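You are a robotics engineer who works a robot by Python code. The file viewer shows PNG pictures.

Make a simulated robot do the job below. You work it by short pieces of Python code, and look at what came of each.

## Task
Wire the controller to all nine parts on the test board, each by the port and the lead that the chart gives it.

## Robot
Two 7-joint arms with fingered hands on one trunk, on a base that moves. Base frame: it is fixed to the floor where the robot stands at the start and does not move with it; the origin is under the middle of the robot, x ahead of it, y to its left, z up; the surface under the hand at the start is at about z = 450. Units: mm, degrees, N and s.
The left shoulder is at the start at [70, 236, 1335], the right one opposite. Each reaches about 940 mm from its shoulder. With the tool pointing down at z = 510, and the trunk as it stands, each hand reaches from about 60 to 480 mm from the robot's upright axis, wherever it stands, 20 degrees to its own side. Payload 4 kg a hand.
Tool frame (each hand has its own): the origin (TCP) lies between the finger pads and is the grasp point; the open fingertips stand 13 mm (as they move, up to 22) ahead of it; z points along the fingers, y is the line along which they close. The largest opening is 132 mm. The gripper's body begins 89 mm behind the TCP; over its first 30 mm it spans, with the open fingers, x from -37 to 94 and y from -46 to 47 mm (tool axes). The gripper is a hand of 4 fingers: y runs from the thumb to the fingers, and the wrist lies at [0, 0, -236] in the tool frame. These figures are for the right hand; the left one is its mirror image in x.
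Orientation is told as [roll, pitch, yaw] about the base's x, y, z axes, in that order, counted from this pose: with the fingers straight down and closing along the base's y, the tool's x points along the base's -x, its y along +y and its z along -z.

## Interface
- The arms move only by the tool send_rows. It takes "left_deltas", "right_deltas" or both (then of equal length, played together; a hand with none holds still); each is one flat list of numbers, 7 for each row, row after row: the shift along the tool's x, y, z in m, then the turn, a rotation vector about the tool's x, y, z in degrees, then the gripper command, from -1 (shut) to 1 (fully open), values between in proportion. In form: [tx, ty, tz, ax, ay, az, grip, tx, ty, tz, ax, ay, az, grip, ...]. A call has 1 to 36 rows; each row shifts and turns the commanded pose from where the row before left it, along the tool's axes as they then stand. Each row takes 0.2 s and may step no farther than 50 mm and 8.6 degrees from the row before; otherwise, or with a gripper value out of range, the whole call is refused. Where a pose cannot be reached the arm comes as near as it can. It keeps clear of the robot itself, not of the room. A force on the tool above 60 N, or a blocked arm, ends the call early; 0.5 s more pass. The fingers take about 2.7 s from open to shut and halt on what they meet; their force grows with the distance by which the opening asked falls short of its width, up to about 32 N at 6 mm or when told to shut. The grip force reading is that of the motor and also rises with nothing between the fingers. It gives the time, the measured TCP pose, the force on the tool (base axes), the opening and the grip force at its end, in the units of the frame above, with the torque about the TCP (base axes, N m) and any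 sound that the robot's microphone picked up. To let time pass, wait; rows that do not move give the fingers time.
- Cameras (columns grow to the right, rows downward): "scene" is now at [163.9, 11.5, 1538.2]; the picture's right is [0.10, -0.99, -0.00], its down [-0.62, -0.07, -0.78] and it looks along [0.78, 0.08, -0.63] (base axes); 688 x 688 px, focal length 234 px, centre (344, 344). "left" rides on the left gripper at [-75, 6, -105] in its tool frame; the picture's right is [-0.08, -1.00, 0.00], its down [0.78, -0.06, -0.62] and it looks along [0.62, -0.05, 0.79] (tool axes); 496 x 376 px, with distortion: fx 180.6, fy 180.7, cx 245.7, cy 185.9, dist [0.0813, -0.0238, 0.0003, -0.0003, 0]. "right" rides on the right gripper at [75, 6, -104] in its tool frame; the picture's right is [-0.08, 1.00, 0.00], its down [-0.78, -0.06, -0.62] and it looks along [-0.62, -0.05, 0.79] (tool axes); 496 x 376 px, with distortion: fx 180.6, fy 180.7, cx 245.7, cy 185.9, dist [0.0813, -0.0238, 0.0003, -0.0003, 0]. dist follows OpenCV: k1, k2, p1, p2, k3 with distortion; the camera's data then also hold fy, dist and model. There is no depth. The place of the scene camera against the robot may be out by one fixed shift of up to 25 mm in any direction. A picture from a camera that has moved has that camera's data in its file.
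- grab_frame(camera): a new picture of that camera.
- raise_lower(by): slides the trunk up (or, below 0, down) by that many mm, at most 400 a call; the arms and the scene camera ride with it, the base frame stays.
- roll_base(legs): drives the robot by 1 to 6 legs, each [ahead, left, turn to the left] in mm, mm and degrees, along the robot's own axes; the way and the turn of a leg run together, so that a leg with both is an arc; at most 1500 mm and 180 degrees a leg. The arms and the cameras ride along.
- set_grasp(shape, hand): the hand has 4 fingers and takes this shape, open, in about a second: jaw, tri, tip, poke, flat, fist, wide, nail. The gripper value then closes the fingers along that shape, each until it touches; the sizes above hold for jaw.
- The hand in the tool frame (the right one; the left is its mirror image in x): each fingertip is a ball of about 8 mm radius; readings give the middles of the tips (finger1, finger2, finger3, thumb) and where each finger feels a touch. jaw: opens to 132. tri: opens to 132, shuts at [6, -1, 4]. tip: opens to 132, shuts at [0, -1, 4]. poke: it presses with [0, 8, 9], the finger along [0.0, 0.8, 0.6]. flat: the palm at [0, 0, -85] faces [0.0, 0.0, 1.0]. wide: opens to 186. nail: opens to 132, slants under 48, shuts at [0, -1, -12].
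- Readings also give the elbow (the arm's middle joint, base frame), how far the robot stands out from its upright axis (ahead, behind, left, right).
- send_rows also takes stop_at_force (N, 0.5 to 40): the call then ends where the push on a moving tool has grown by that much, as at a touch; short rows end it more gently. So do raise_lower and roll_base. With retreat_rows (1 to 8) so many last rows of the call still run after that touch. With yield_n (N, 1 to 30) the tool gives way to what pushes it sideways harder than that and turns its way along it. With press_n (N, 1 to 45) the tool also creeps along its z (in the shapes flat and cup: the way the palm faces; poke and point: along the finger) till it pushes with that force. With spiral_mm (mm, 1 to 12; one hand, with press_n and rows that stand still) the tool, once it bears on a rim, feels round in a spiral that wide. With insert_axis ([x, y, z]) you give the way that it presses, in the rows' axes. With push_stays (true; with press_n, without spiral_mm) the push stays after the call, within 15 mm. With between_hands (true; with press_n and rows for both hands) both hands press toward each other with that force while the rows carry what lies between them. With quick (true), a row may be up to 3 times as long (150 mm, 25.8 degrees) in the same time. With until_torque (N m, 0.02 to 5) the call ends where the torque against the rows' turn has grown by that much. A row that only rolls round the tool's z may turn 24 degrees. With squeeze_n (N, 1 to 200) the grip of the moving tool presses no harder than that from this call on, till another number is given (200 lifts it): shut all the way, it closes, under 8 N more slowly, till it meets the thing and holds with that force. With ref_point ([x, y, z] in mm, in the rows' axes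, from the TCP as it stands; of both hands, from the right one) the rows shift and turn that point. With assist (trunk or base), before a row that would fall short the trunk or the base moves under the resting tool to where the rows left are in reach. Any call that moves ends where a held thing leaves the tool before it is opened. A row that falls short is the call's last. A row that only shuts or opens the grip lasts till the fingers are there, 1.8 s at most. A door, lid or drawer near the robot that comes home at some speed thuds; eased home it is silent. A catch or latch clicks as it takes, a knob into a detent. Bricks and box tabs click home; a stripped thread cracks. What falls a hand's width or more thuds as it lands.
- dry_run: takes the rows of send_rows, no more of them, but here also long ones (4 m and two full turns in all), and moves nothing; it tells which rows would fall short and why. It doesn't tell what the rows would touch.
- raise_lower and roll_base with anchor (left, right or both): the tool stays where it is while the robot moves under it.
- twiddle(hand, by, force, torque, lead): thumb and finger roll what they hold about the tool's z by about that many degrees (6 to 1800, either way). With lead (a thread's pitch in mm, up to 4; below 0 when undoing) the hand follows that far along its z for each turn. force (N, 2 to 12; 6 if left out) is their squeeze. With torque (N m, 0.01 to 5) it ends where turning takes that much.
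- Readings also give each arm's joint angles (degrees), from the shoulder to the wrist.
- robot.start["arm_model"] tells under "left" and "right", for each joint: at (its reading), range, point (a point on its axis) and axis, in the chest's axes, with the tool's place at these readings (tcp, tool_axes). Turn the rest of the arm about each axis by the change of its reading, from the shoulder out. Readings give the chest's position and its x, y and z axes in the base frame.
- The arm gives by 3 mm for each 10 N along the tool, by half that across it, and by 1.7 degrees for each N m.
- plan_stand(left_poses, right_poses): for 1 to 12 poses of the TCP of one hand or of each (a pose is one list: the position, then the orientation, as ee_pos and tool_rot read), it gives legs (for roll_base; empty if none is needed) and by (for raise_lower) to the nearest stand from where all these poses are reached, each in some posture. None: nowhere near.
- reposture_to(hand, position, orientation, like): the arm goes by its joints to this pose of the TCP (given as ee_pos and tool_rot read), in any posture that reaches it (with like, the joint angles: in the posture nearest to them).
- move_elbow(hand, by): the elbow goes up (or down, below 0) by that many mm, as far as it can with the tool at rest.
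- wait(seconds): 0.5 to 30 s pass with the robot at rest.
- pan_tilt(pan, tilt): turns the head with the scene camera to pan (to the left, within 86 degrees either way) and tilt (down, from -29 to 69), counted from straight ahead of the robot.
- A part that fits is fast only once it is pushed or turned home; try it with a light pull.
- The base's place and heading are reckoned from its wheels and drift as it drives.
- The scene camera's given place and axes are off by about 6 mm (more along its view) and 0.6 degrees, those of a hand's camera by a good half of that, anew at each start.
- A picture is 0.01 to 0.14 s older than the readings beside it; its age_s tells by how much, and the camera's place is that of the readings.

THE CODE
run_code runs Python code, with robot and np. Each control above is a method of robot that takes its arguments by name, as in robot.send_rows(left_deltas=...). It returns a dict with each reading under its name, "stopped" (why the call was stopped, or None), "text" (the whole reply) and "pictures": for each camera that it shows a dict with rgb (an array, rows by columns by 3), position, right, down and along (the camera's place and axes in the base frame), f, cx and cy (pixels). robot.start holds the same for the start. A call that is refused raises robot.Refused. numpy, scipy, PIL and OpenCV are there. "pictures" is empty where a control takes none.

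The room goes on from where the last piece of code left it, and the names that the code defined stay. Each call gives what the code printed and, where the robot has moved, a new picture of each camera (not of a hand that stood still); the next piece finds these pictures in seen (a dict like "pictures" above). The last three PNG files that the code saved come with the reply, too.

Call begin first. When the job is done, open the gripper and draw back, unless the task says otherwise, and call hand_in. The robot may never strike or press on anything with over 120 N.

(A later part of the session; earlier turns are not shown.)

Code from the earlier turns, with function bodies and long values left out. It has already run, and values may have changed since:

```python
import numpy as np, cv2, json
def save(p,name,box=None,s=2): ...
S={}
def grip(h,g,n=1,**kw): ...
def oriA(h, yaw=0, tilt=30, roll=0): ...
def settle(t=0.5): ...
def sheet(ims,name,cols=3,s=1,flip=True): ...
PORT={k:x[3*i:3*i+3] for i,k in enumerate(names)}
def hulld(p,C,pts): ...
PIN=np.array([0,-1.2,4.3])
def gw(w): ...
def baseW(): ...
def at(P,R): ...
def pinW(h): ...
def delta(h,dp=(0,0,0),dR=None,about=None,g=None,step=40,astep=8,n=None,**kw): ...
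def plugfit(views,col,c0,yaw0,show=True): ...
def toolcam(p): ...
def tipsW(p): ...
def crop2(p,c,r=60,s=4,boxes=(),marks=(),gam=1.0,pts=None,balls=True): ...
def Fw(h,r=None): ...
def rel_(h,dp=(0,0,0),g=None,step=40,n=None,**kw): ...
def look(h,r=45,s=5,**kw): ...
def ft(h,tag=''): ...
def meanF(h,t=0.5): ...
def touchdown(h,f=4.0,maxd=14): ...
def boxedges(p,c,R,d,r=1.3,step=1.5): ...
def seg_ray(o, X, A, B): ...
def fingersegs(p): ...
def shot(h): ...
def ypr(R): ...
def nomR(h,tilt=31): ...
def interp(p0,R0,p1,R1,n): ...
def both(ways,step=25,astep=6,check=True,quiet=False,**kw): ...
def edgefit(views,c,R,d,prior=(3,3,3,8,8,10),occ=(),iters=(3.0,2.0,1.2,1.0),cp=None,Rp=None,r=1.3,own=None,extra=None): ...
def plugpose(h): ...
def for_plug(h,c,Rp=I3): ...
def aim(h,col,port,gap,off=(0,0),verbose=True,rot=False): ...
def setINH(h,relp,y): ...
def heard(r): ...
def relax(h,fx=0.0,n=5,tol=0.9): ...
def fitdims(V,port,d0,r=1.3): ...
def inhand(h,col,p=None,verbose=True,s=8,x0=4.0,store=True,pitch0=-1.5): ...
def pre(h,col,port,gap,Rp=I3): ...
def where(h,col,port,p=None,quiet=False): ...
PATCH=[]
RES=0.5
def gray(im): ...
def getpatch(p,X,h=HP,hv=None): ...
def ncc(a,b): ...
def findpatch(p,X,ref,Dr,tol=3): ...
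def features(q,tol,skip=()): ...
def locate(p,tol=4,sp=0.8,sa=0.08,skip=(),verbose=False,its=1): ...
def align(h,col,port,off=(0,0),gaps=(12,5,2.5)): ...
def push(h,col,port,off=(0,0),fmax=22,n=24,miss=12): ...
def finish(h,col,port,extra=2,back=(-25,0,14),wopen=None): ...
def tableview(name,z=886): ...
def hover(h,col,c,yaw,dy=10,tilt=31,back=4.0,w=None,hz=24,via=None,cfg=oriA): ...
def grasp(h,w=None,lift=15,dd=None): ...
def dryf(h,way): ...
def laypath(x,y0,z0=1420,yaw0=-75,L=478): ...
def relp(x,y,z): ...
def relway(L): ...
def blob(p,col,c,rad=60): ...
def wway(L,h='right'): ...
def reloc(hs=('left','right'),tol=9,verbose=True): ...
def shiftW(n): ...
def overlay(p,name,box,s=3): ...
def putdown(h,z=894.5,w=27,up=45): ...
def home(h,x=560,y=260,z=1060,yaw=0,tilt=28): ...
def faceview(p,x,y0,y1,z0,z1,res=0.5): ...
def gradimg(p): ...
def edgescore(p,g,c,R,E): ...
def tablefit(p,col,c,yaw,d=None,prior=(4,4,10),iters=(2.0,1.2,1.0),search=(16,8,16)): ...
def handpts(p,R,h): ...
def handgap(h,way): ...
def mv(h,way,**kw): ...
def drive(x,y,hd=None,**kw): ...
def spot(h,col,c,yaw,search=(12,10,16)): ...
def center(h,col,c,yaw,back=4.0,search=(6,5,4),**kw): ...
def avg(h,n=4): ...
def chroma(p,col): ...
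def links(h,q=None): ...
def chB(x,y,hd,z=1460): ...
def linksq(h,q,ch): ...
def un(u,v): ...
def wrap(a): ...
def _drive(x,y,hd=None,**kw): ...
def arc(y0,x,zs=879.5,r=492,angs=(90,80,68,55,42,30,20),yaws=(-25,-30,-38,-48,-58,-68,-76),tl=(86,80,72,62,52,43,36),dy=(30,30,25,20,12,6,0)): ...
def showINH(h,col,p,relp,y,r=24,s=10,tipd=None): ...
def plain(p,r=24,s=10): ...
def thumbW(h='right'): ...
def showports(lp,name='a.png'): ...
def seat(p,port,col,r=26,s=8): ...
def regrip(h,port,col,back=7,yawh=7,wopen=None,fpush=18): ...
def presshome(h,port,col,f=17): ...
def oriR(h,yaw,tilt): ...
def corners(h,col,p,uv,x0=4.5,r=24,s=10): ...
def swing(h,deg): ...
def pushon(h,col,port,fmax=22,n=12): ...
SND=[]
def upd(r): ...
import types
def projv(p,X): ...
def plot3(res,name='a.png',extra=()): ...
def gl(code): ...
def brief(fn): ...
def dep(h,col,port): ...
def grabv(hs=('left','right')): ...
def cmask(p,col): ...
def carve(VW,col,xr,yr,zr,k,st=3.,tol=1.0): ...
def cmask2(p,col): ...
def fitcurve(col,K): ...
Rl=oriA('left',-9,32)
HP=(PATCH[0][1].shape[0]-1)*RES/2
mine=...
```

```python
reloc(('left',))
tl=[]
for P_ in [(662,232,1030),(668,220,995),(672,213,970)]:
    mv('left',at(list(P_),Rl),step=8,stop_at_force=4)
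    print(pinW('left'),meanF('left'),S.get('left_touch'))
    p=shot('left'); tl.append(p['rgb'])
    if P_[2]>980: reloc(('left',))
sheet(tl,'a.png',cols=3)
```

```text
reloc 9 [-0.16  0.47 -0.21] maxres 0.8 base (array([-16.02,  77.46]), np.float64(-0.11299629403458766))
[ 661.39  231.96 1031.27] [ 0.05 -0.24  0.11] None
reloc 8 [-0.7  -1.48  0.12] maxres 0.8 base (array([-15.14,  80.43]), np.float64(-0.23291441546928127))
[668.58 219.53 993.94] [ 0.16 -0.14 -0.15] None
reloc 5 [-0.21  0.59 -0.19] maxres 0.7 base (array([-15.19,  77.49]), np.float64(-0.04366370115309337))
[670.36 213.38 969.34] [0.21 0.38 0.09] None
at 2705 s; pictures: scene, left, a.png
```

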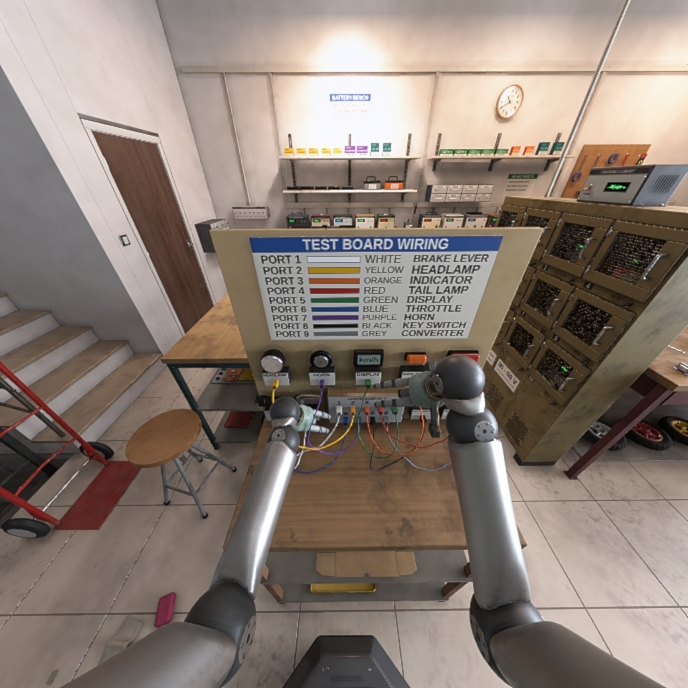

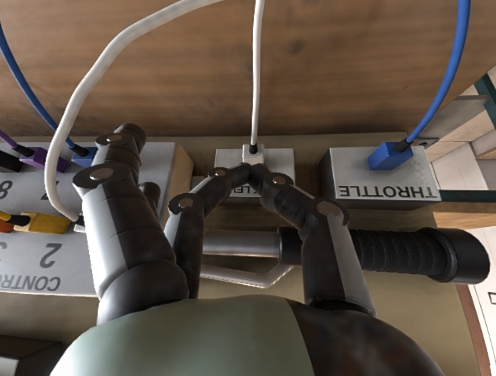

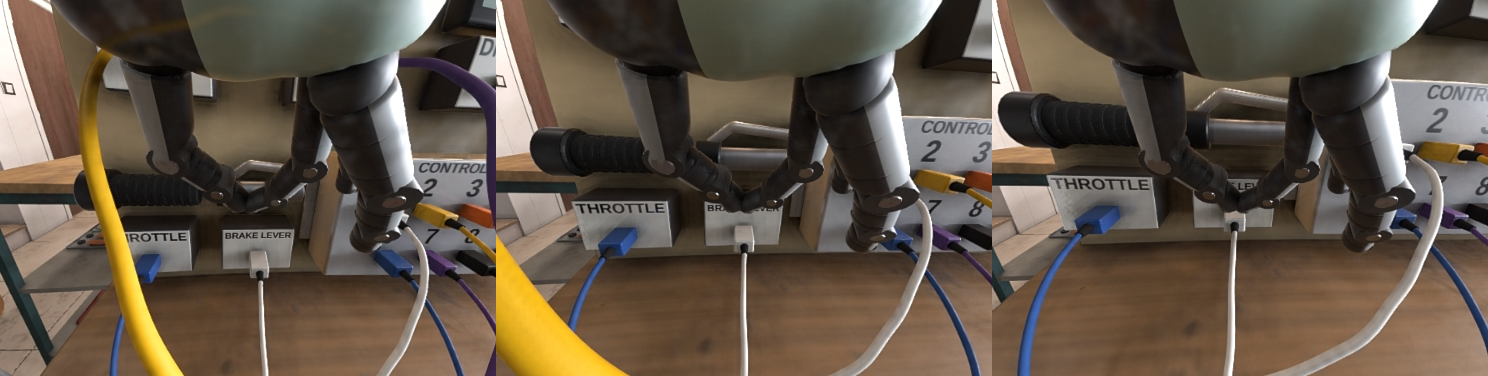

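```python
mv('left',at([674,212,961],Rl),step=5,stop_at_force=4)
grip('left',gw(28)); settle()
print(meanF('left'),S.get('left_touch'))
Pt=PORT['brake']+np.array([-21,0,3.0])
for dd_ in [(-12,0,8),(0,0,0)]:
    p=locate(shot('left'),skip=('brake',)); o_,Rt=toolcam(p)
    rel_('left',Pt+np.array(dd_)-(o_+Rt@PIN),step=4); settle()
p=locate(avg('left'),skip=('brake',)); o_,Rt=toolcam(p)
print('pinch err',o_+Rt@PIN-Pt,p['n'],meanF('left'),S.get('left_touch'))
i0=seat(p,'brake','white',36,6); save(i0,'a.png')
```

```text
[-0.43  0.34 -0.09] None
pinch err [ 0.42  0.12 -1.23] 5 [-0.01  0.21 -0.25] None
at 2712 s; pictures: scene, left, a.png
```

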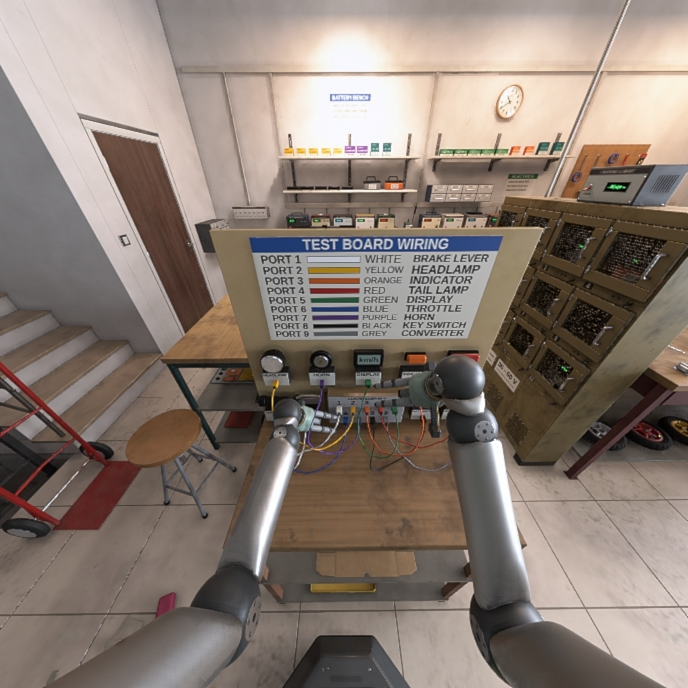

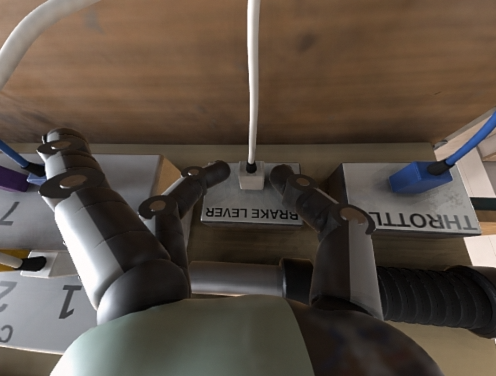

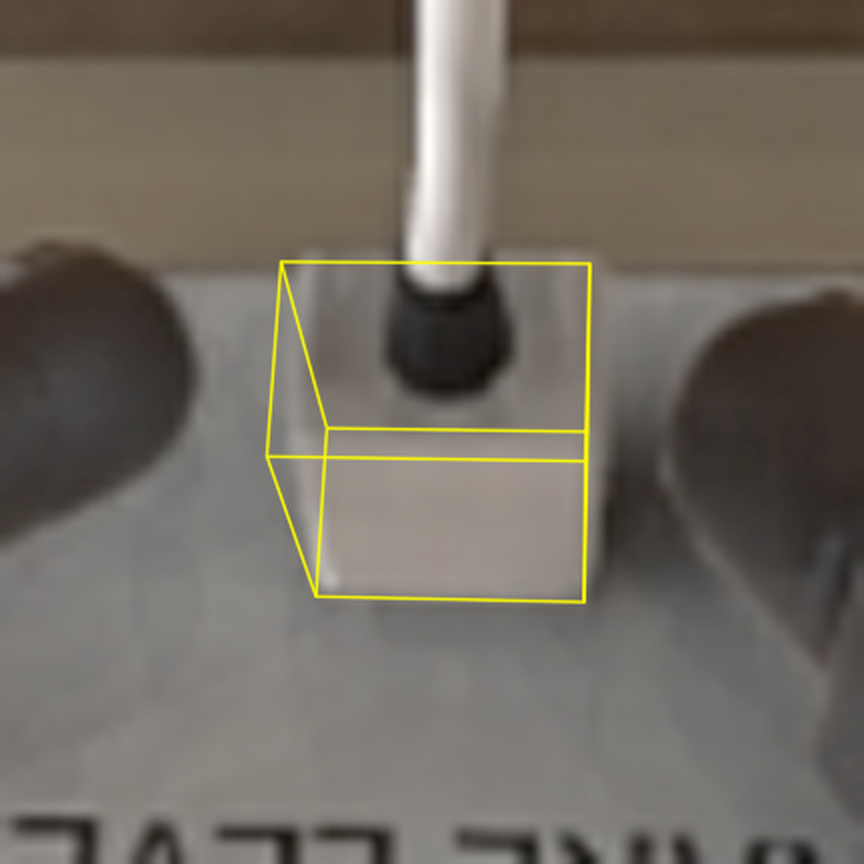

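```python
rel_('left',[-1,1.2,0.5]); settle()
grip('left',-1); settle()
print(S['left_grip_width'],S['left_finger_force'],meanF('left'))
relax('left')
i1=seat(locate(avg('left',4)),'brake','white',36,6)
ims=presshome('left','brake','white',f=18)
sheet([i0,i1]+list(ims),'a.png',cols=4)
print(pinW('left'),Fw('left'))
```

```text
15.2 32.5 [ 0.57  0.56 -0.24]
  [-22.2   1.6   2.8] [-1.   1.   0.1] idle 
  [-21.9   1.8   2.7] [-4.9  0.2  0.1] idle 
  [-21.8   1.7   2.7] [-7.4  1.1 -0.2] idle 
  [-21.6   1.7   2.7] [-9.4  1.1  0.4] idle 
  [-21.3   1.7   2.3] [-12.2   2.3   1. ] idle 
  [-21.1   1.9   2.2] [-13.9   2.4   0.4] idle 
  [-20.8   1.7   2.2] [-18.1   1.5   1.8] idle 
pulled [ 3.6 -0.3 -0.1] [-22.    1.7   2.5]
[666.02 215.41 957.06] [ 0.65 -0.33  0.  ]
at 2743 s; pictures: scene, left, a.png
```

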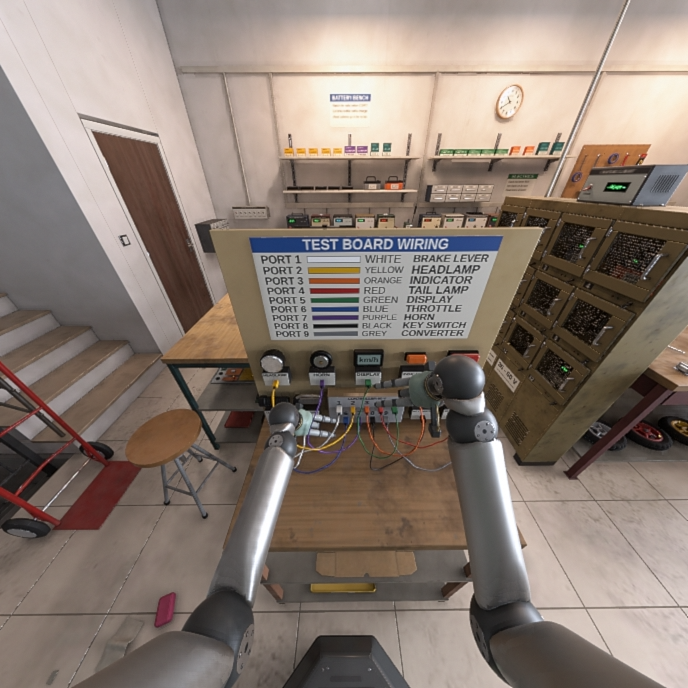

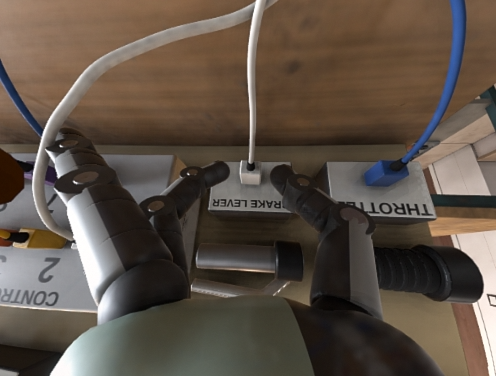

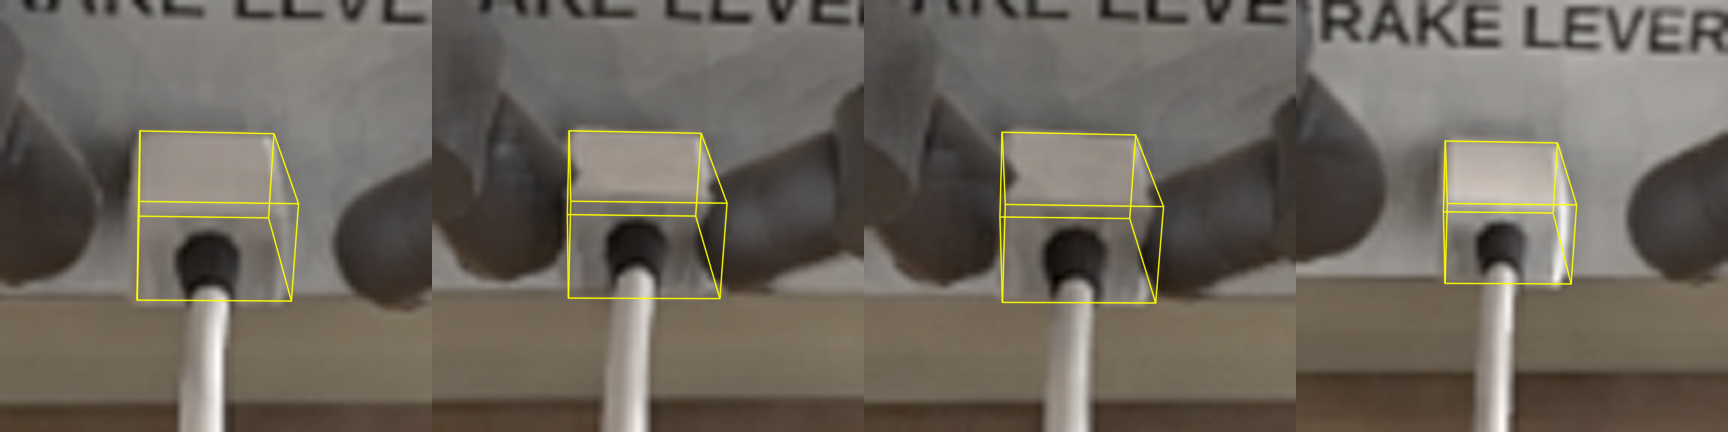

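```python
Rl2=oriA('left',-12,32)
mv('left',at([676,213,954],Rl2),step=5,stop_at_force=4); settle()
Pt=PORT['brake']+np.array([-20.5,1.3,2.5])
for dd_ in [(-6,0,4),(0,0,0)]:
    p=locate(shot('left'),skip=('brake',)); o_,Rt=toolcam(p)
    rel_('left',Pt+np.array(dd_)-(o_+Rt@PIN),step=4); settle()
grip('left',gw(8)); settle(1.0)
print(S['left_grip_width'],S['left_finger_force'],meanF('left'),S.get('left_touch'))
p=locate(avg('left'),skip=('brake',)); o_,Rt=toolcam(p)
print('pinch',o_+Rt@PIN-PORT['brake'],[(o_+Rt@np.array(t_)).round(0) for t_ in S['left_fingertips']])
i1=seat(p,'brake','white',36,6); save(i1,'a.png')
```

```text
17.3 30.2 [2.17 0.91 0.19] [None, [-1.2, 10.8, 3.9], [28.6, 79.5, 4.7], [1.1, -9.0, 3.0]]
pinch [-19.88   2.12   2.66] [array([654., 138., 934.]), array([688., 199., 943.]), array([692., 130., 958.]), array([694., 229., 946.])]
at 2752 s; pictures: scene, left, a.png
```

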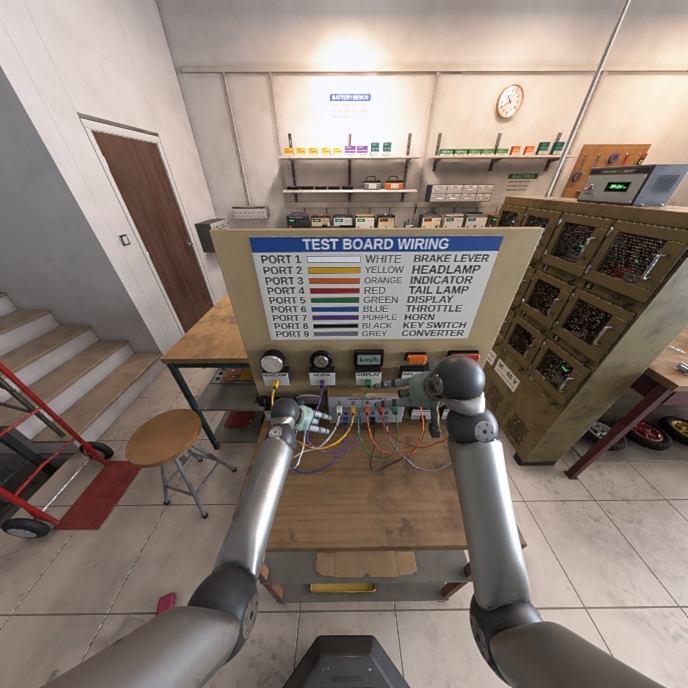

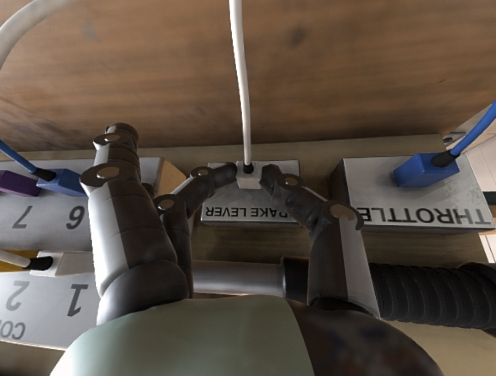

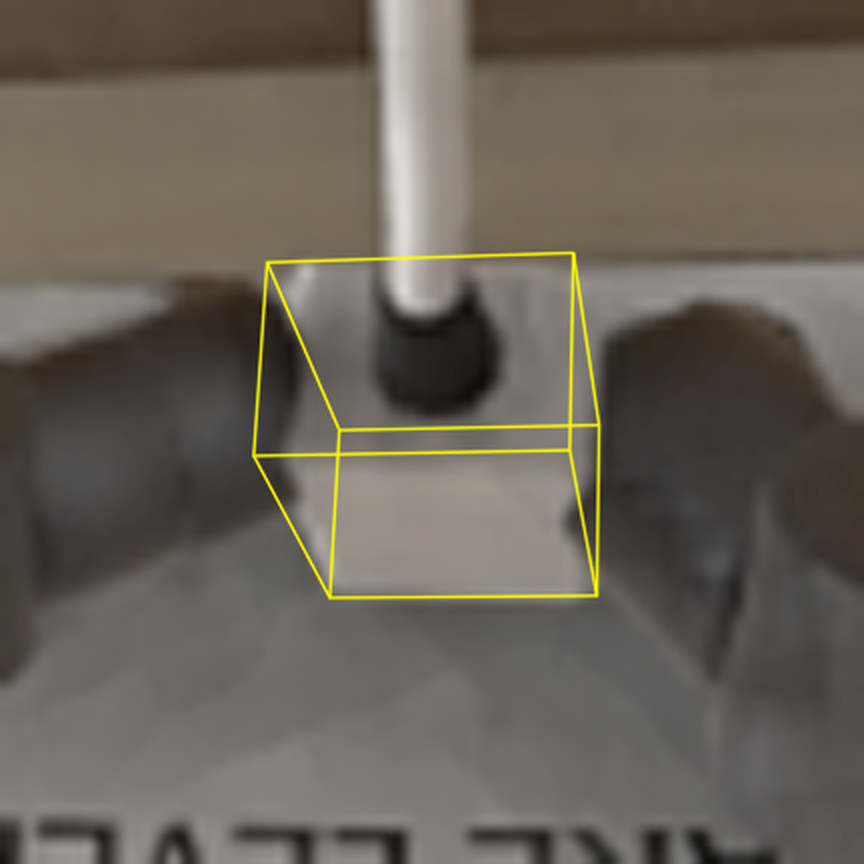

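```python
relax('left')
grip('left',gw(30)); settle()
Pc=pinW('left')
mv('left',at(list(Pc+np.array([0,0,0.])),oriA('left',-19,33)),step=4,astep=2,stop_at_force=4); settle()
Pt=PORT['brake']+np.array([-18.3,1.3,2.5])
for dd_ in [(0,0,0),(0,0,0)]:
    p=locate(shot('left'),skip=('brake',)); o_,Rt=toolcam(p)
    print(p['n'],o_+Rt@PIN-Pt)
    rel_('left',np.clip(Pt+np.array(dd_)-(o_+Rt@PIN),-4,4),step=4); settle()
print(meanF('left'),S.get('left_touch'))
grip('left',-1); settle(1.0)
print(S['left_grip_width'],S['left_finger_force'],meanF('left'),S.get('left_touch'))
p=locate(avg('left'),skip=('brake',)); o_,Rt=toolcam(p)
print('pinch',o_+Rt@PIN-PORT['brake'],[(o_+Rt@np.array(t_)).round(0) for t_ in S['left_fingertips']])
i1=seat(p,'brake','white',36,6); save(i1,'a.png')
```

```text
1 [-0.82  1.25 -0.02]
1 [-0.21  0.32 -0.48]
[-5.7   1.64 -0.34] [None, None, None, [5.7, -28.2, 14.8]]
16.2 31.8 [1.64 0.53 0.27] [None, [-1.8, 8.9, 4.4], None, [0.9, -10.0, 3.6]]
pinch [-17.06   0.98   2.78] [array([650., 144., 932.]), array([691., 198., 944.]), array([688., 132., 957.]), array([699., 228., 945.])]
at 2764 s; pictures: scene, left, a.png
```

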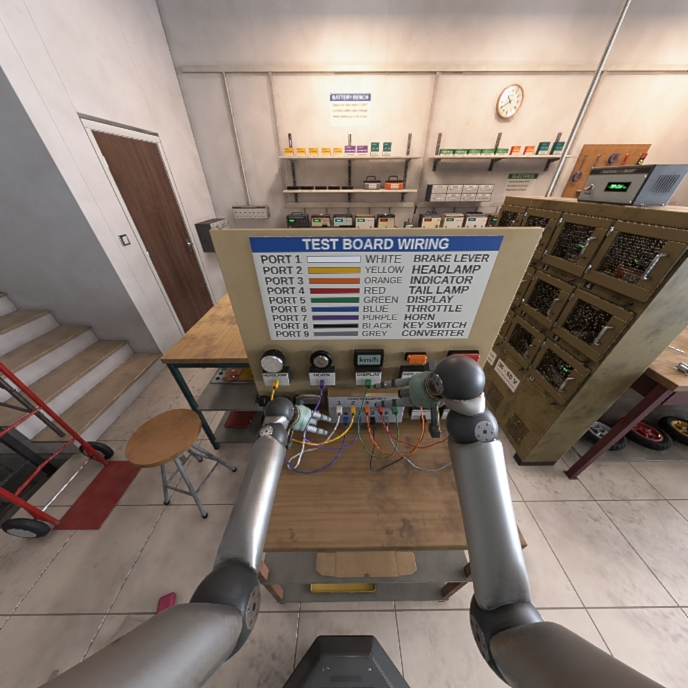

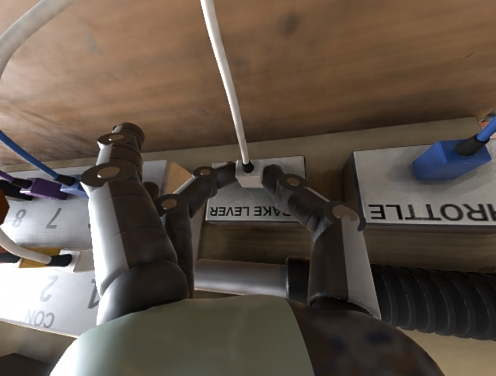

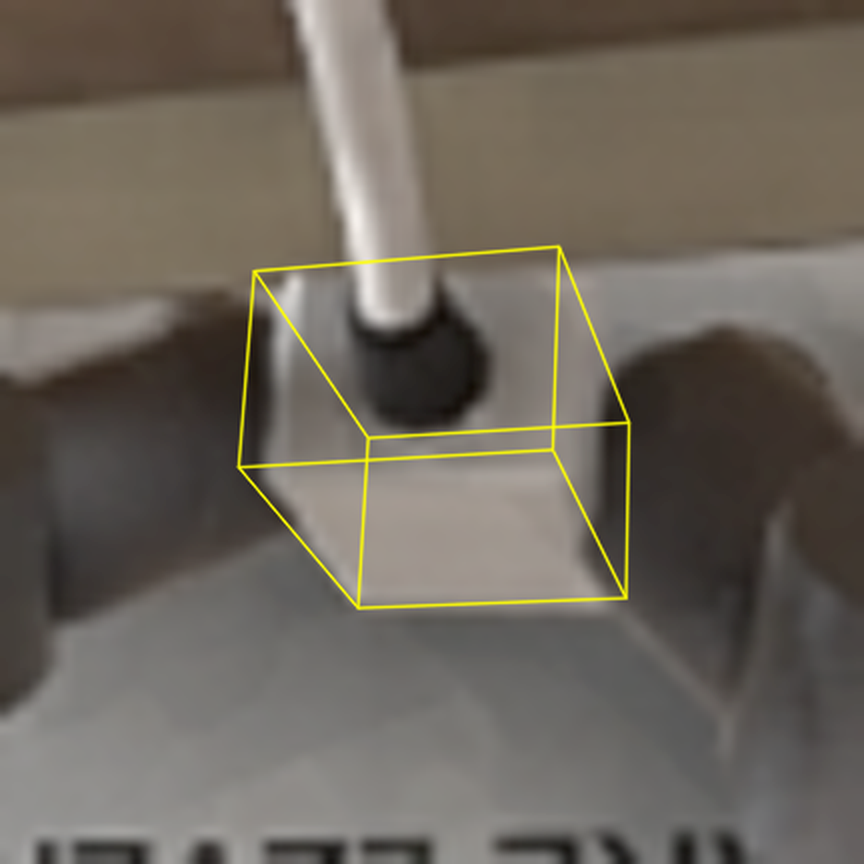

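```python
def pinfo():
    p=locate(avg('left',2),skip=('brake',)); o_,Rt=toolcam(p)
    return p,(o_+Rt@PIN-PORT['brake']).round(1)
relax('left'); p,e_=pinfo(); print('free',e_,p['n'])
for i in range(12):
    F=meanF('left')
    rel_('left',[1.2,np.clip(F[1]*0.08,-.3,.3),np.clip(F[2]*0.08,-.3,.3)])
    F=meanF('left'); p,e_=pinfo(); t_=S.get('left_touch')
    print(e_,p['n'],F.round(1),'idle' if t_[0] or t_[2] else '',t_[3])
    if F[0]<-18: break
i2=seat(p,'brake','white',36,6)
relax('left',tol=1.5); p,e_=pinfo(); print('free',e_)
i3=seat(p,'brake','white',36,6)
sheet([i1,i2,i3],'a.png',cols=3)
```

```text
free [-17.2   1.2   2.9] 2
[-17.    1.3   2.8] 2 [-0.1  0.  -0.2]  [1.2, -9.5, 2.8]
[-16.    1.8   2.4] 2 [-3.5  0.8  0.1]  [1.4, -9.4, 2.8]
[-16.4   1.8   2.2] 2 [-5.8 -0.6 -0.1]  [0.7, -9.9, 2.8]
[-16.2   1.8   2.1] 2 [-8.3  1.1 -0.1]  [0.5, -9.8, 3.1]
[-15.7   1.9   2.3] 2 [-10.9   0.7   0.3]  [0.9, -10.2, 2.3]
[-15.6   1.9   2.1] 2 [-11.1   0.8   0.4]  [1.1, -9.7, 3.0]
[-15.    2.3   1.5] 2 [-14.7   1.8  -0.1]  [0.6, -9.8, 2.9]
[-14.8   2.4   1.3] 2 [-17.7   1.5  -0.2]  [0.6, -10.2, 3.1]
[-15.1   2.3   1.2] 2 [-19.7   1.7   0.2]  [2.0, -10.4, 4.6]
free [-15.3   2.3   1.9]
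at 2786 s; pictures: scene, a.png
```

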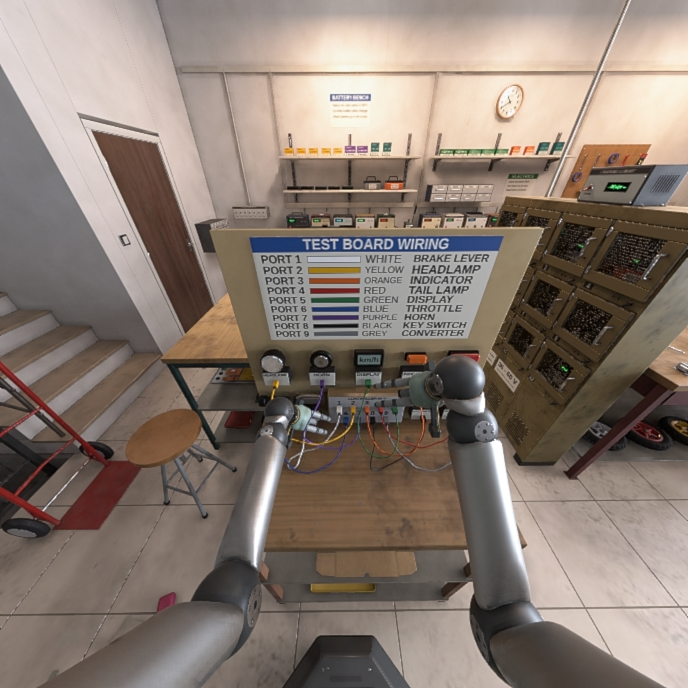

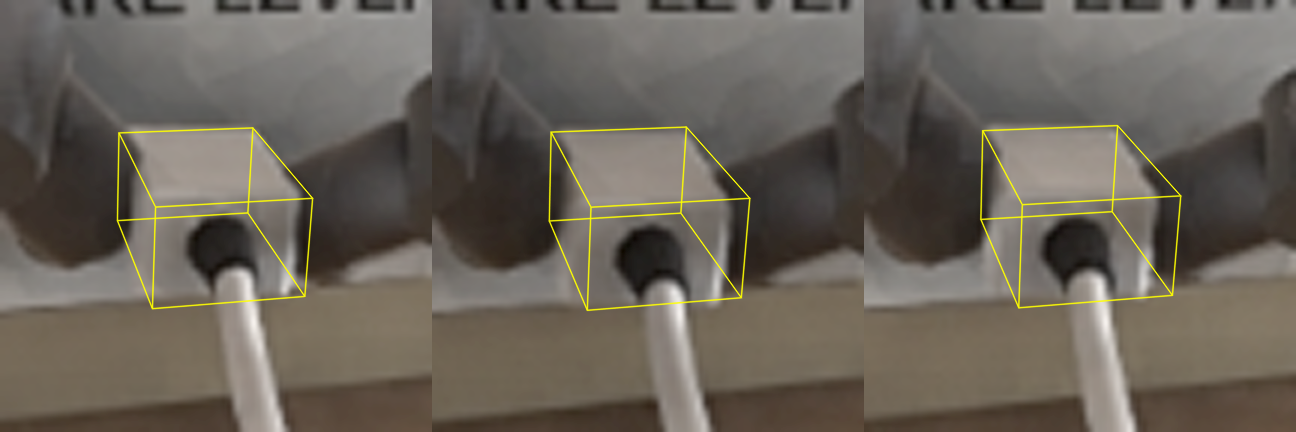

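```python
rel_('left',[0,-1.0,0.3]); print(meanF('left'))
grip('left',gw(21)); settle()
print(meanF('left'),S.get('left_touch'))
rel_('left',[-6,-1,2],step=3)
grip('left',gw(26)); settle()
print(meanF('left'),S.get('left_touch'))
mv('left',at([674,213,958],oriA('left',-10,32)),step=4,astep=2,stop_at_force=4); settle()
grip('left',-0.97); settle()
mv('left',at([670,214,975],Rl),step=6,stop_at_force=4); settle()
mv('left',at([666,222,1000],Rl),step=6,stop_at_force=4); settle()
print(meanF('left'),S.get('left_touch'))
lp=locate(avg('left',6))
sheet([seat(lp,'brake','white',36,6),seat(lp,'thr','blue',36,6)],'a.png',cols=2);print(lp['n'])
```

```text
[0.57 2.11 0.24]
[-1.26  1.13 -0.02] [None, None, None, [3.8, -16.1, 8.8]]
[-0.04  0.41 -0.21] None
[-0.48  0.13  0.45] None
6
at 2801 s; pictures: scene, left, a.png
```

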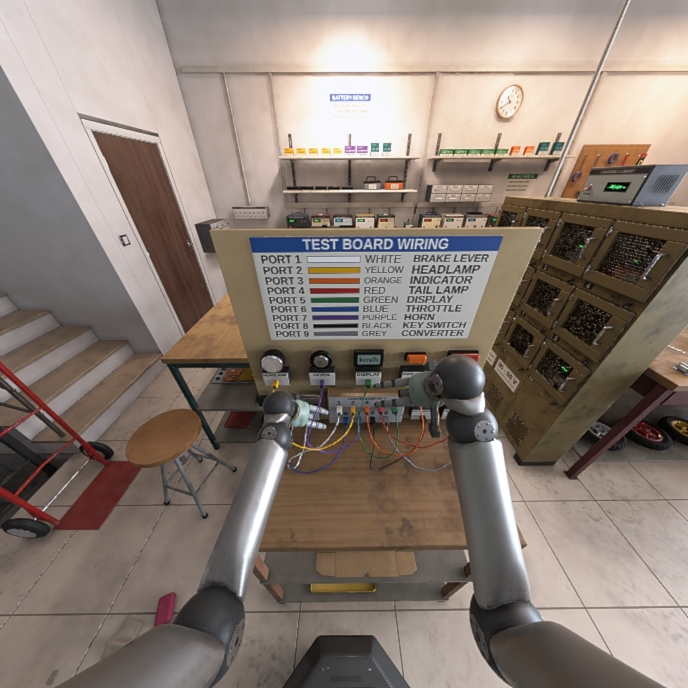

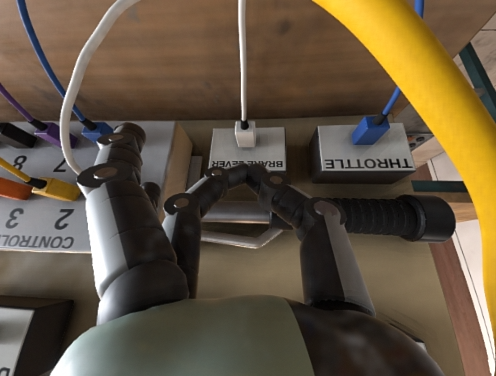

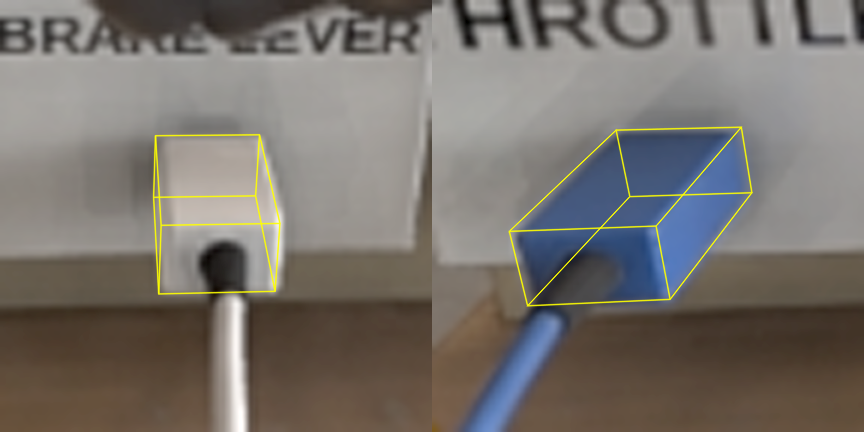

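```python
for P_ in [(662,232,1030),(655,243,1070),(652,252,1105),(650,252,1150),(640,248,1190)]:
    mv('left',at(list(P_),Rl),step=8,stop_at_force=4)
    print(pinW('left'),meanF('left'),S.get('left_touch'))
mv('left',at([600,215,1195],oriA('left',0,36)),g=gw(40)); settle()
reloc()
lp=locate(avg('left',8))
sheet([seat(lp,p_,c_) for p_,c_ in [('brake','white'),('thr','blue'),('head','yellow'),('horn','purple'),('p1','white'),('p2','yellow'),('p6','blue'),('p7','purple')]],'a.png',cols=4)
```

```text
[ 660.03  230.29 1030.06] [-0.41  0.03 -0.05] None
[ 656.29  244.33 1070.96] [-0.02  0.18 -0.02] None
[ 652.74  253.19 1105.35] [ 0.15 -0.03 -0.39] None
[ 649.23  252.35 1147.95] [ 0.07 -0.22 -0.1 ] None
[ 640.46  248.11 1190.56] [ 0.35 -0.3   0.02] None
reloc 30 [1.2  0.42 0.08] maxres 1.0 base (array([-16.29,  78.01]), np.float64(-0.11955878449563784))
at 2815 s; pictures: scene, left, a.png
```

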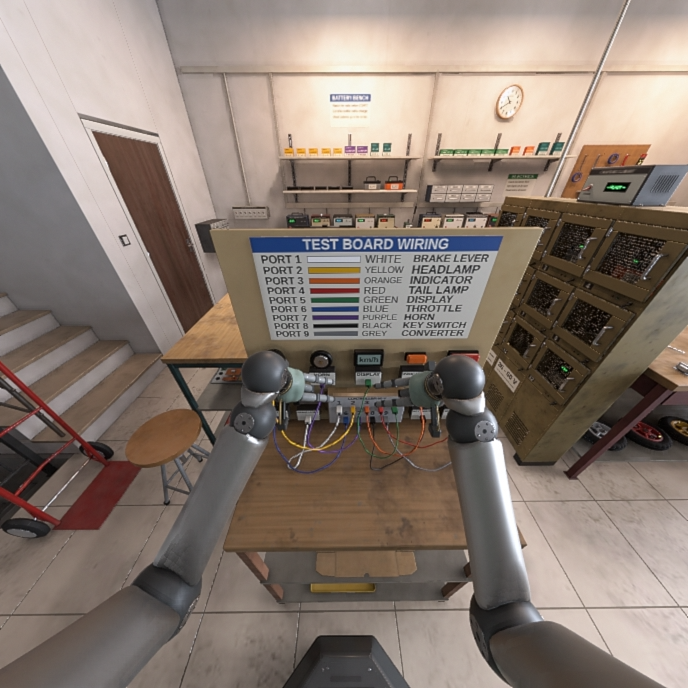

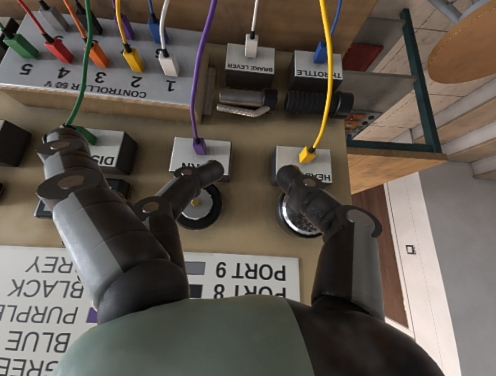

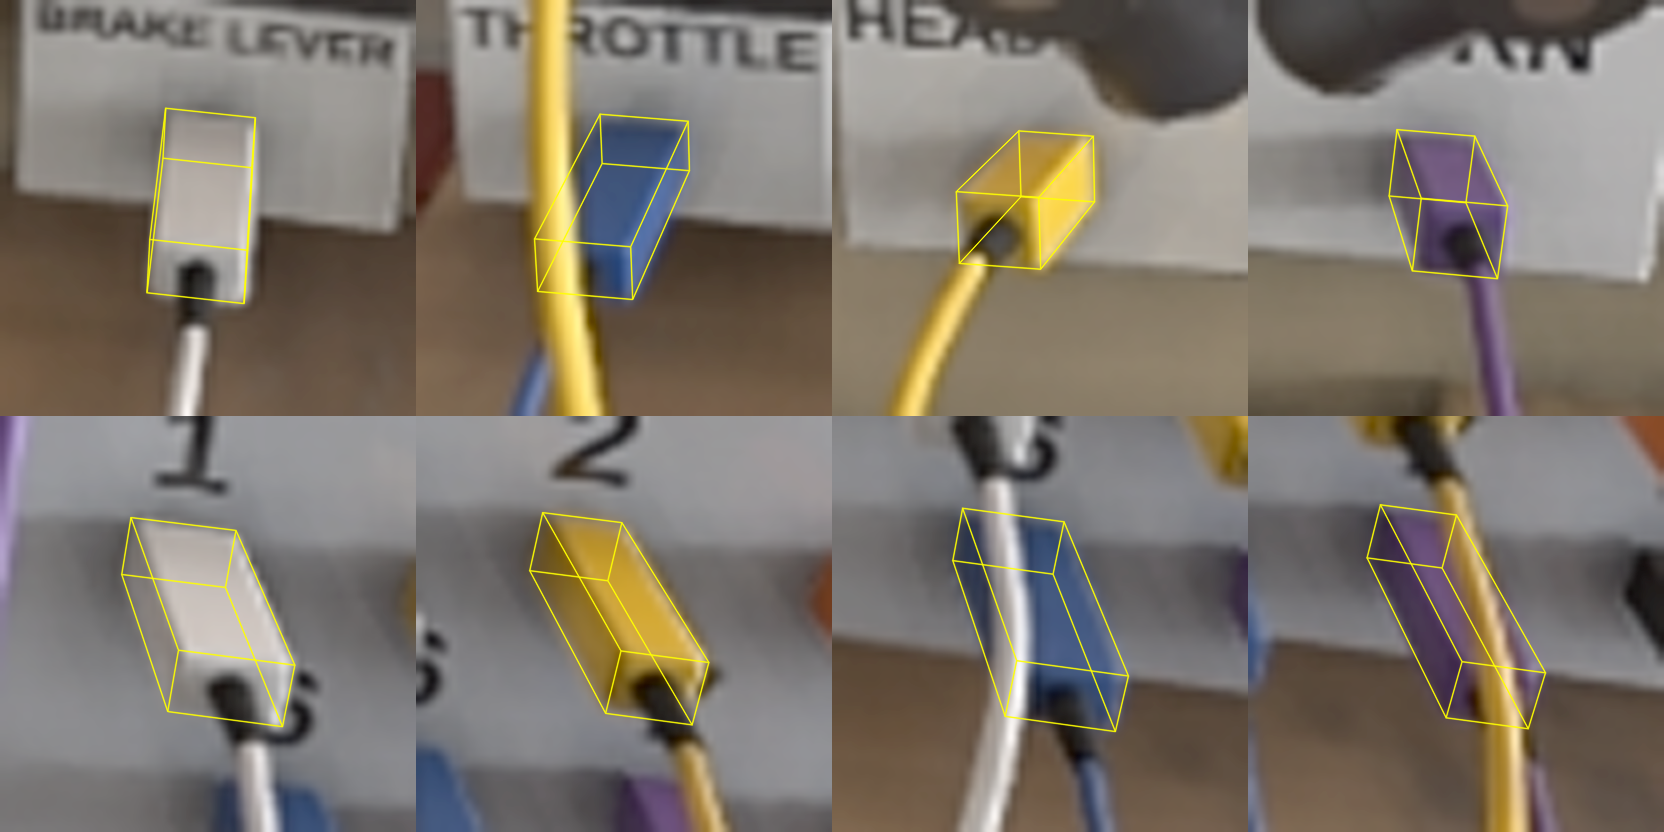

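```python
lp=locate(avg('right',8))
sheet([seat(lp,p_,c_) for p_,c_ in [('p3','orange'),('p4','red'),('p5','green'),('p8','black'),('p9','grey'),('disp','green'),('ind','orange'),('tail','red'),('key','black'),('conv','grey')]],'a.png',cols=5)
print(lp['n'])
```

```text
17
at 2815 s; pictures: none, as the robot has not moved
```

View /tmp/a.png

```text
The path /tmp/a.png does not exist. Please provide a valid path.
```

```python
import os
print(os.getcwd())
tl=[cv2.resize(seat(lp,p_,c_),(360,360)) for p_,c_ in [('p3','orange'),('p4','red'),('p5','green'),('p8','black'),('p9','grey'),('disp','green'),('ind','orange'),('tail','red'),('key','black'),('conv','grey')]]
sheet(tl,'c.png',cols=4)
```

```text
/workdir/runs/start0
at 2815 s; pictures: c.png
```

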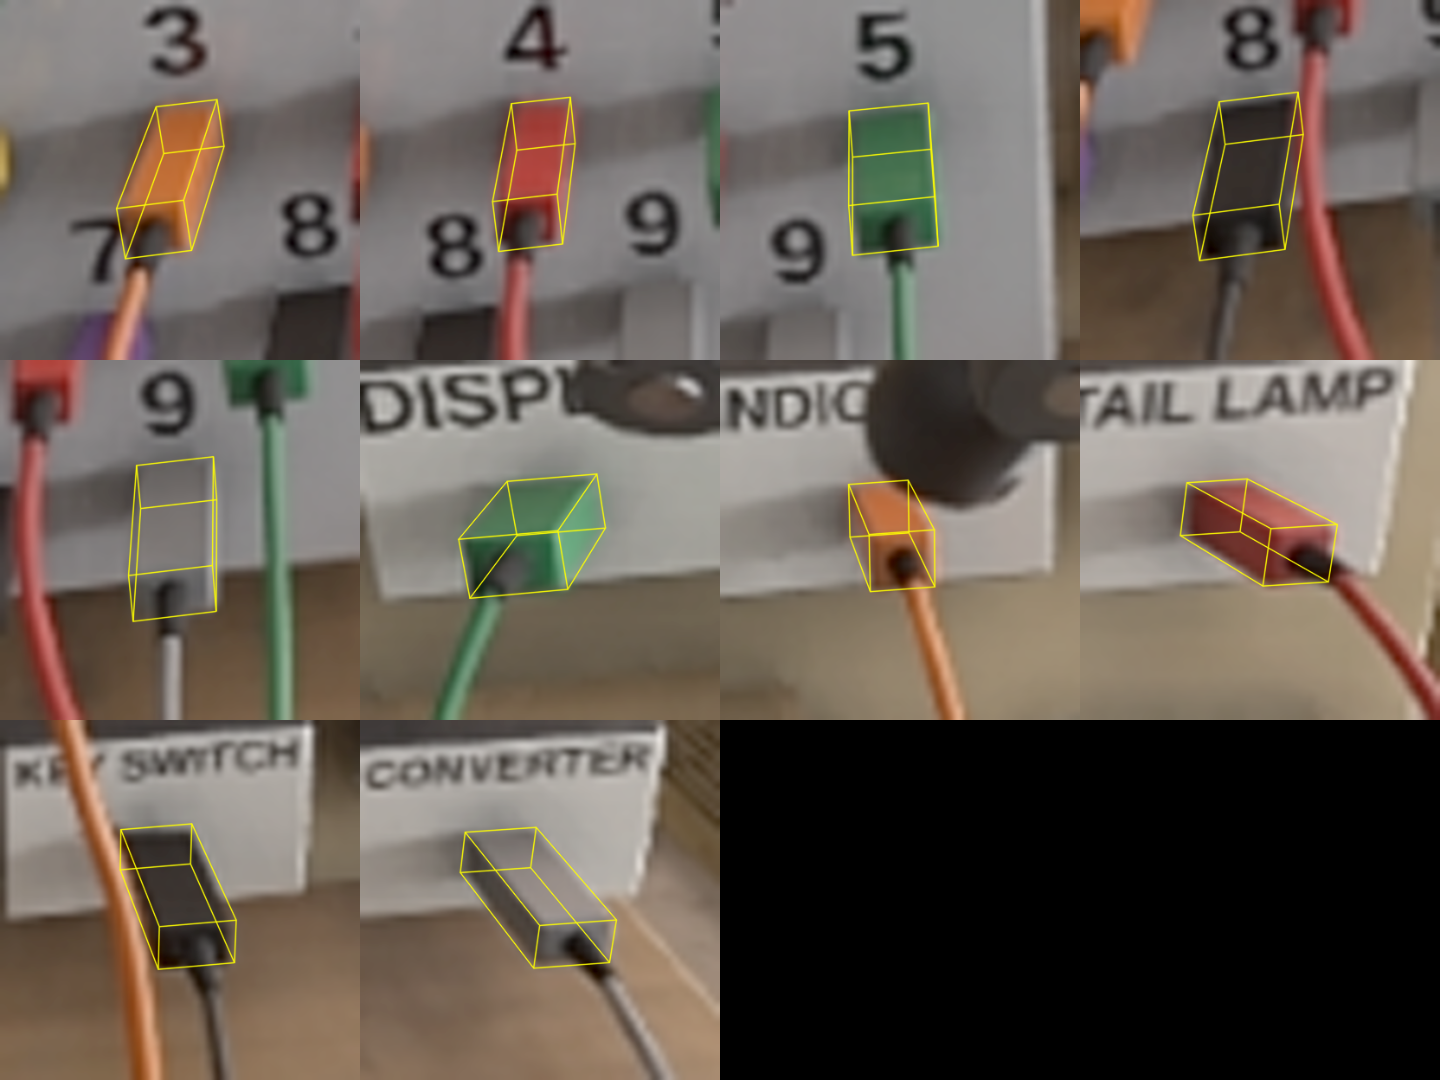

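```python
drive(-130,20,0)
both({'left':[at([440,250,1130],oriA('left',0,30))],'right':[at([440,-230,1130],oriA('right',0,30))]})
grip('left',1); grip('right',1); settle(1.0)
both({'left':[at([400,330,1090],oriA('left',0,30))],'right':[at([400,-300,1090],oriA('right',0,30))]})
robot.wait(seconds=5)
ims_=[shot('scene')['rgb'].astype(float) for _ in range(6)]
im=np.mean(ims_,0).astype(np.uint8)
from PIL import Image
Image.fromarray(cv2.resize(im[205:465,170:500],None,fx=4,fy=4,interpolation=cv2.INTER_CUBIC)).save('d.png')
print(baseW(),pinW('left'),pinW('right'),S['left_grip_width'],S['right_grip_width'],SND[-4:])
```

```text
base (array([-130.13,   20.98]), np.float64(-0.21955878449563215)) 
left pin [ 437.5  251.3 1129.2] F [-0.3 -0.   0.8] w 39.2 0.1 q [  10.    5.   -6.  123.   12. -102.  -94.]
right pin [ 443.4 -227.1 1130.2] F [0.5 0.4 0. ] w 29.3 0.0 q [  11.   -4.    6.  122.   -8. -102.  -90.]
left pin [ 403.4  329.3 1090.7] F [ 0.4 -0.2  0.1] w 131.0 0.1 q [   3.   -4.   12.  125.   13.  -98. -115.]
right pin [ 397.7 -301.5 1092.5] F [-0.1 -0.3 -0.4] w 132.1 0.0 q [   4.   -9.   18.  125.    4.  -98. -114.]
(array([-129.86,   21.13]), np.float64(-0.11955878449563784)) [ 403.38  329.31 1090.67] [ 397.72 -301.52 1092.48] 131.0 132.1 [(2296.2, ['heard: snap']), (2377.7, ['heard: snap']), (2424.9, ['heard: snap']), (2591.4, ['heard: snap'])]
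at 2831 s; pictures: scene, right, left, d.png
```

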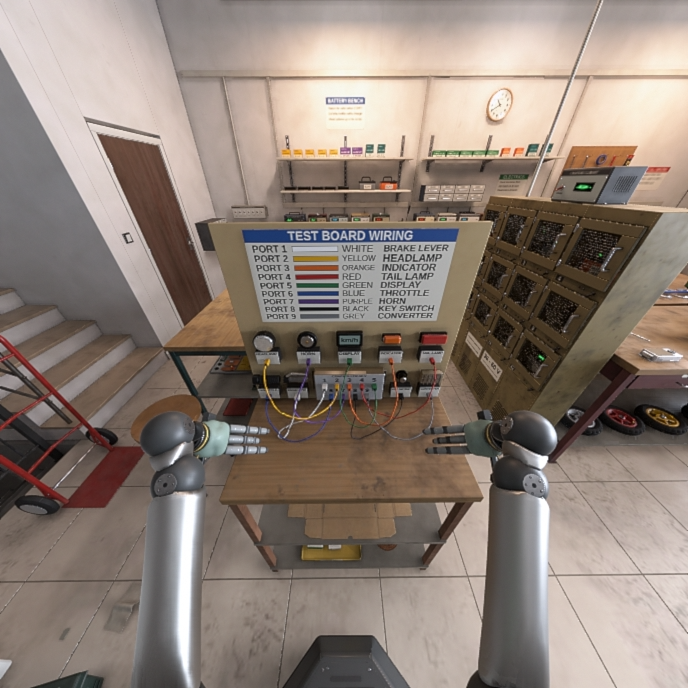

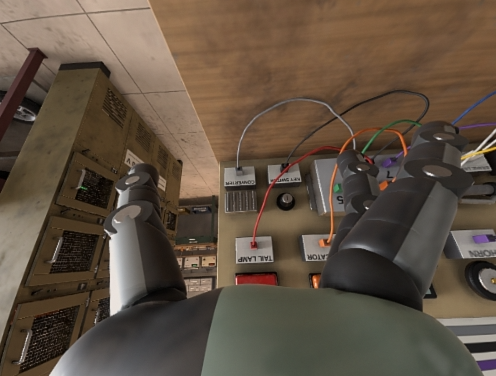

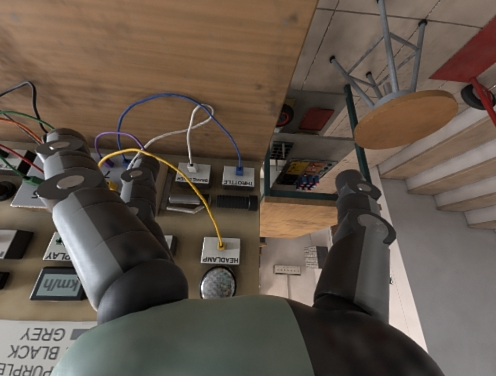

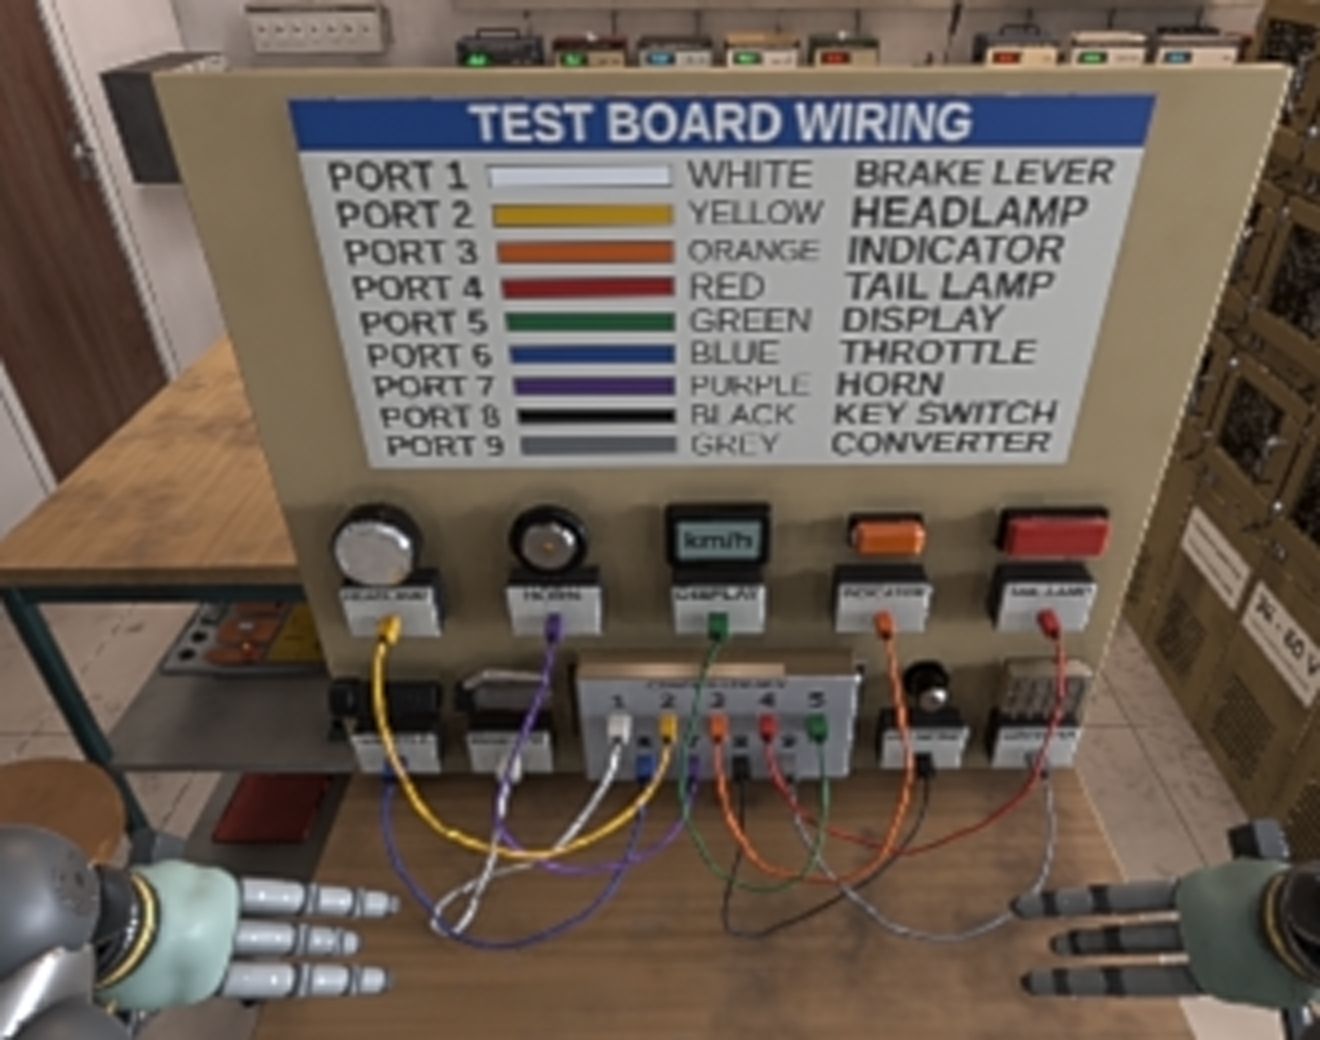

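Request:
hand_in()

```text
Handed in.
```

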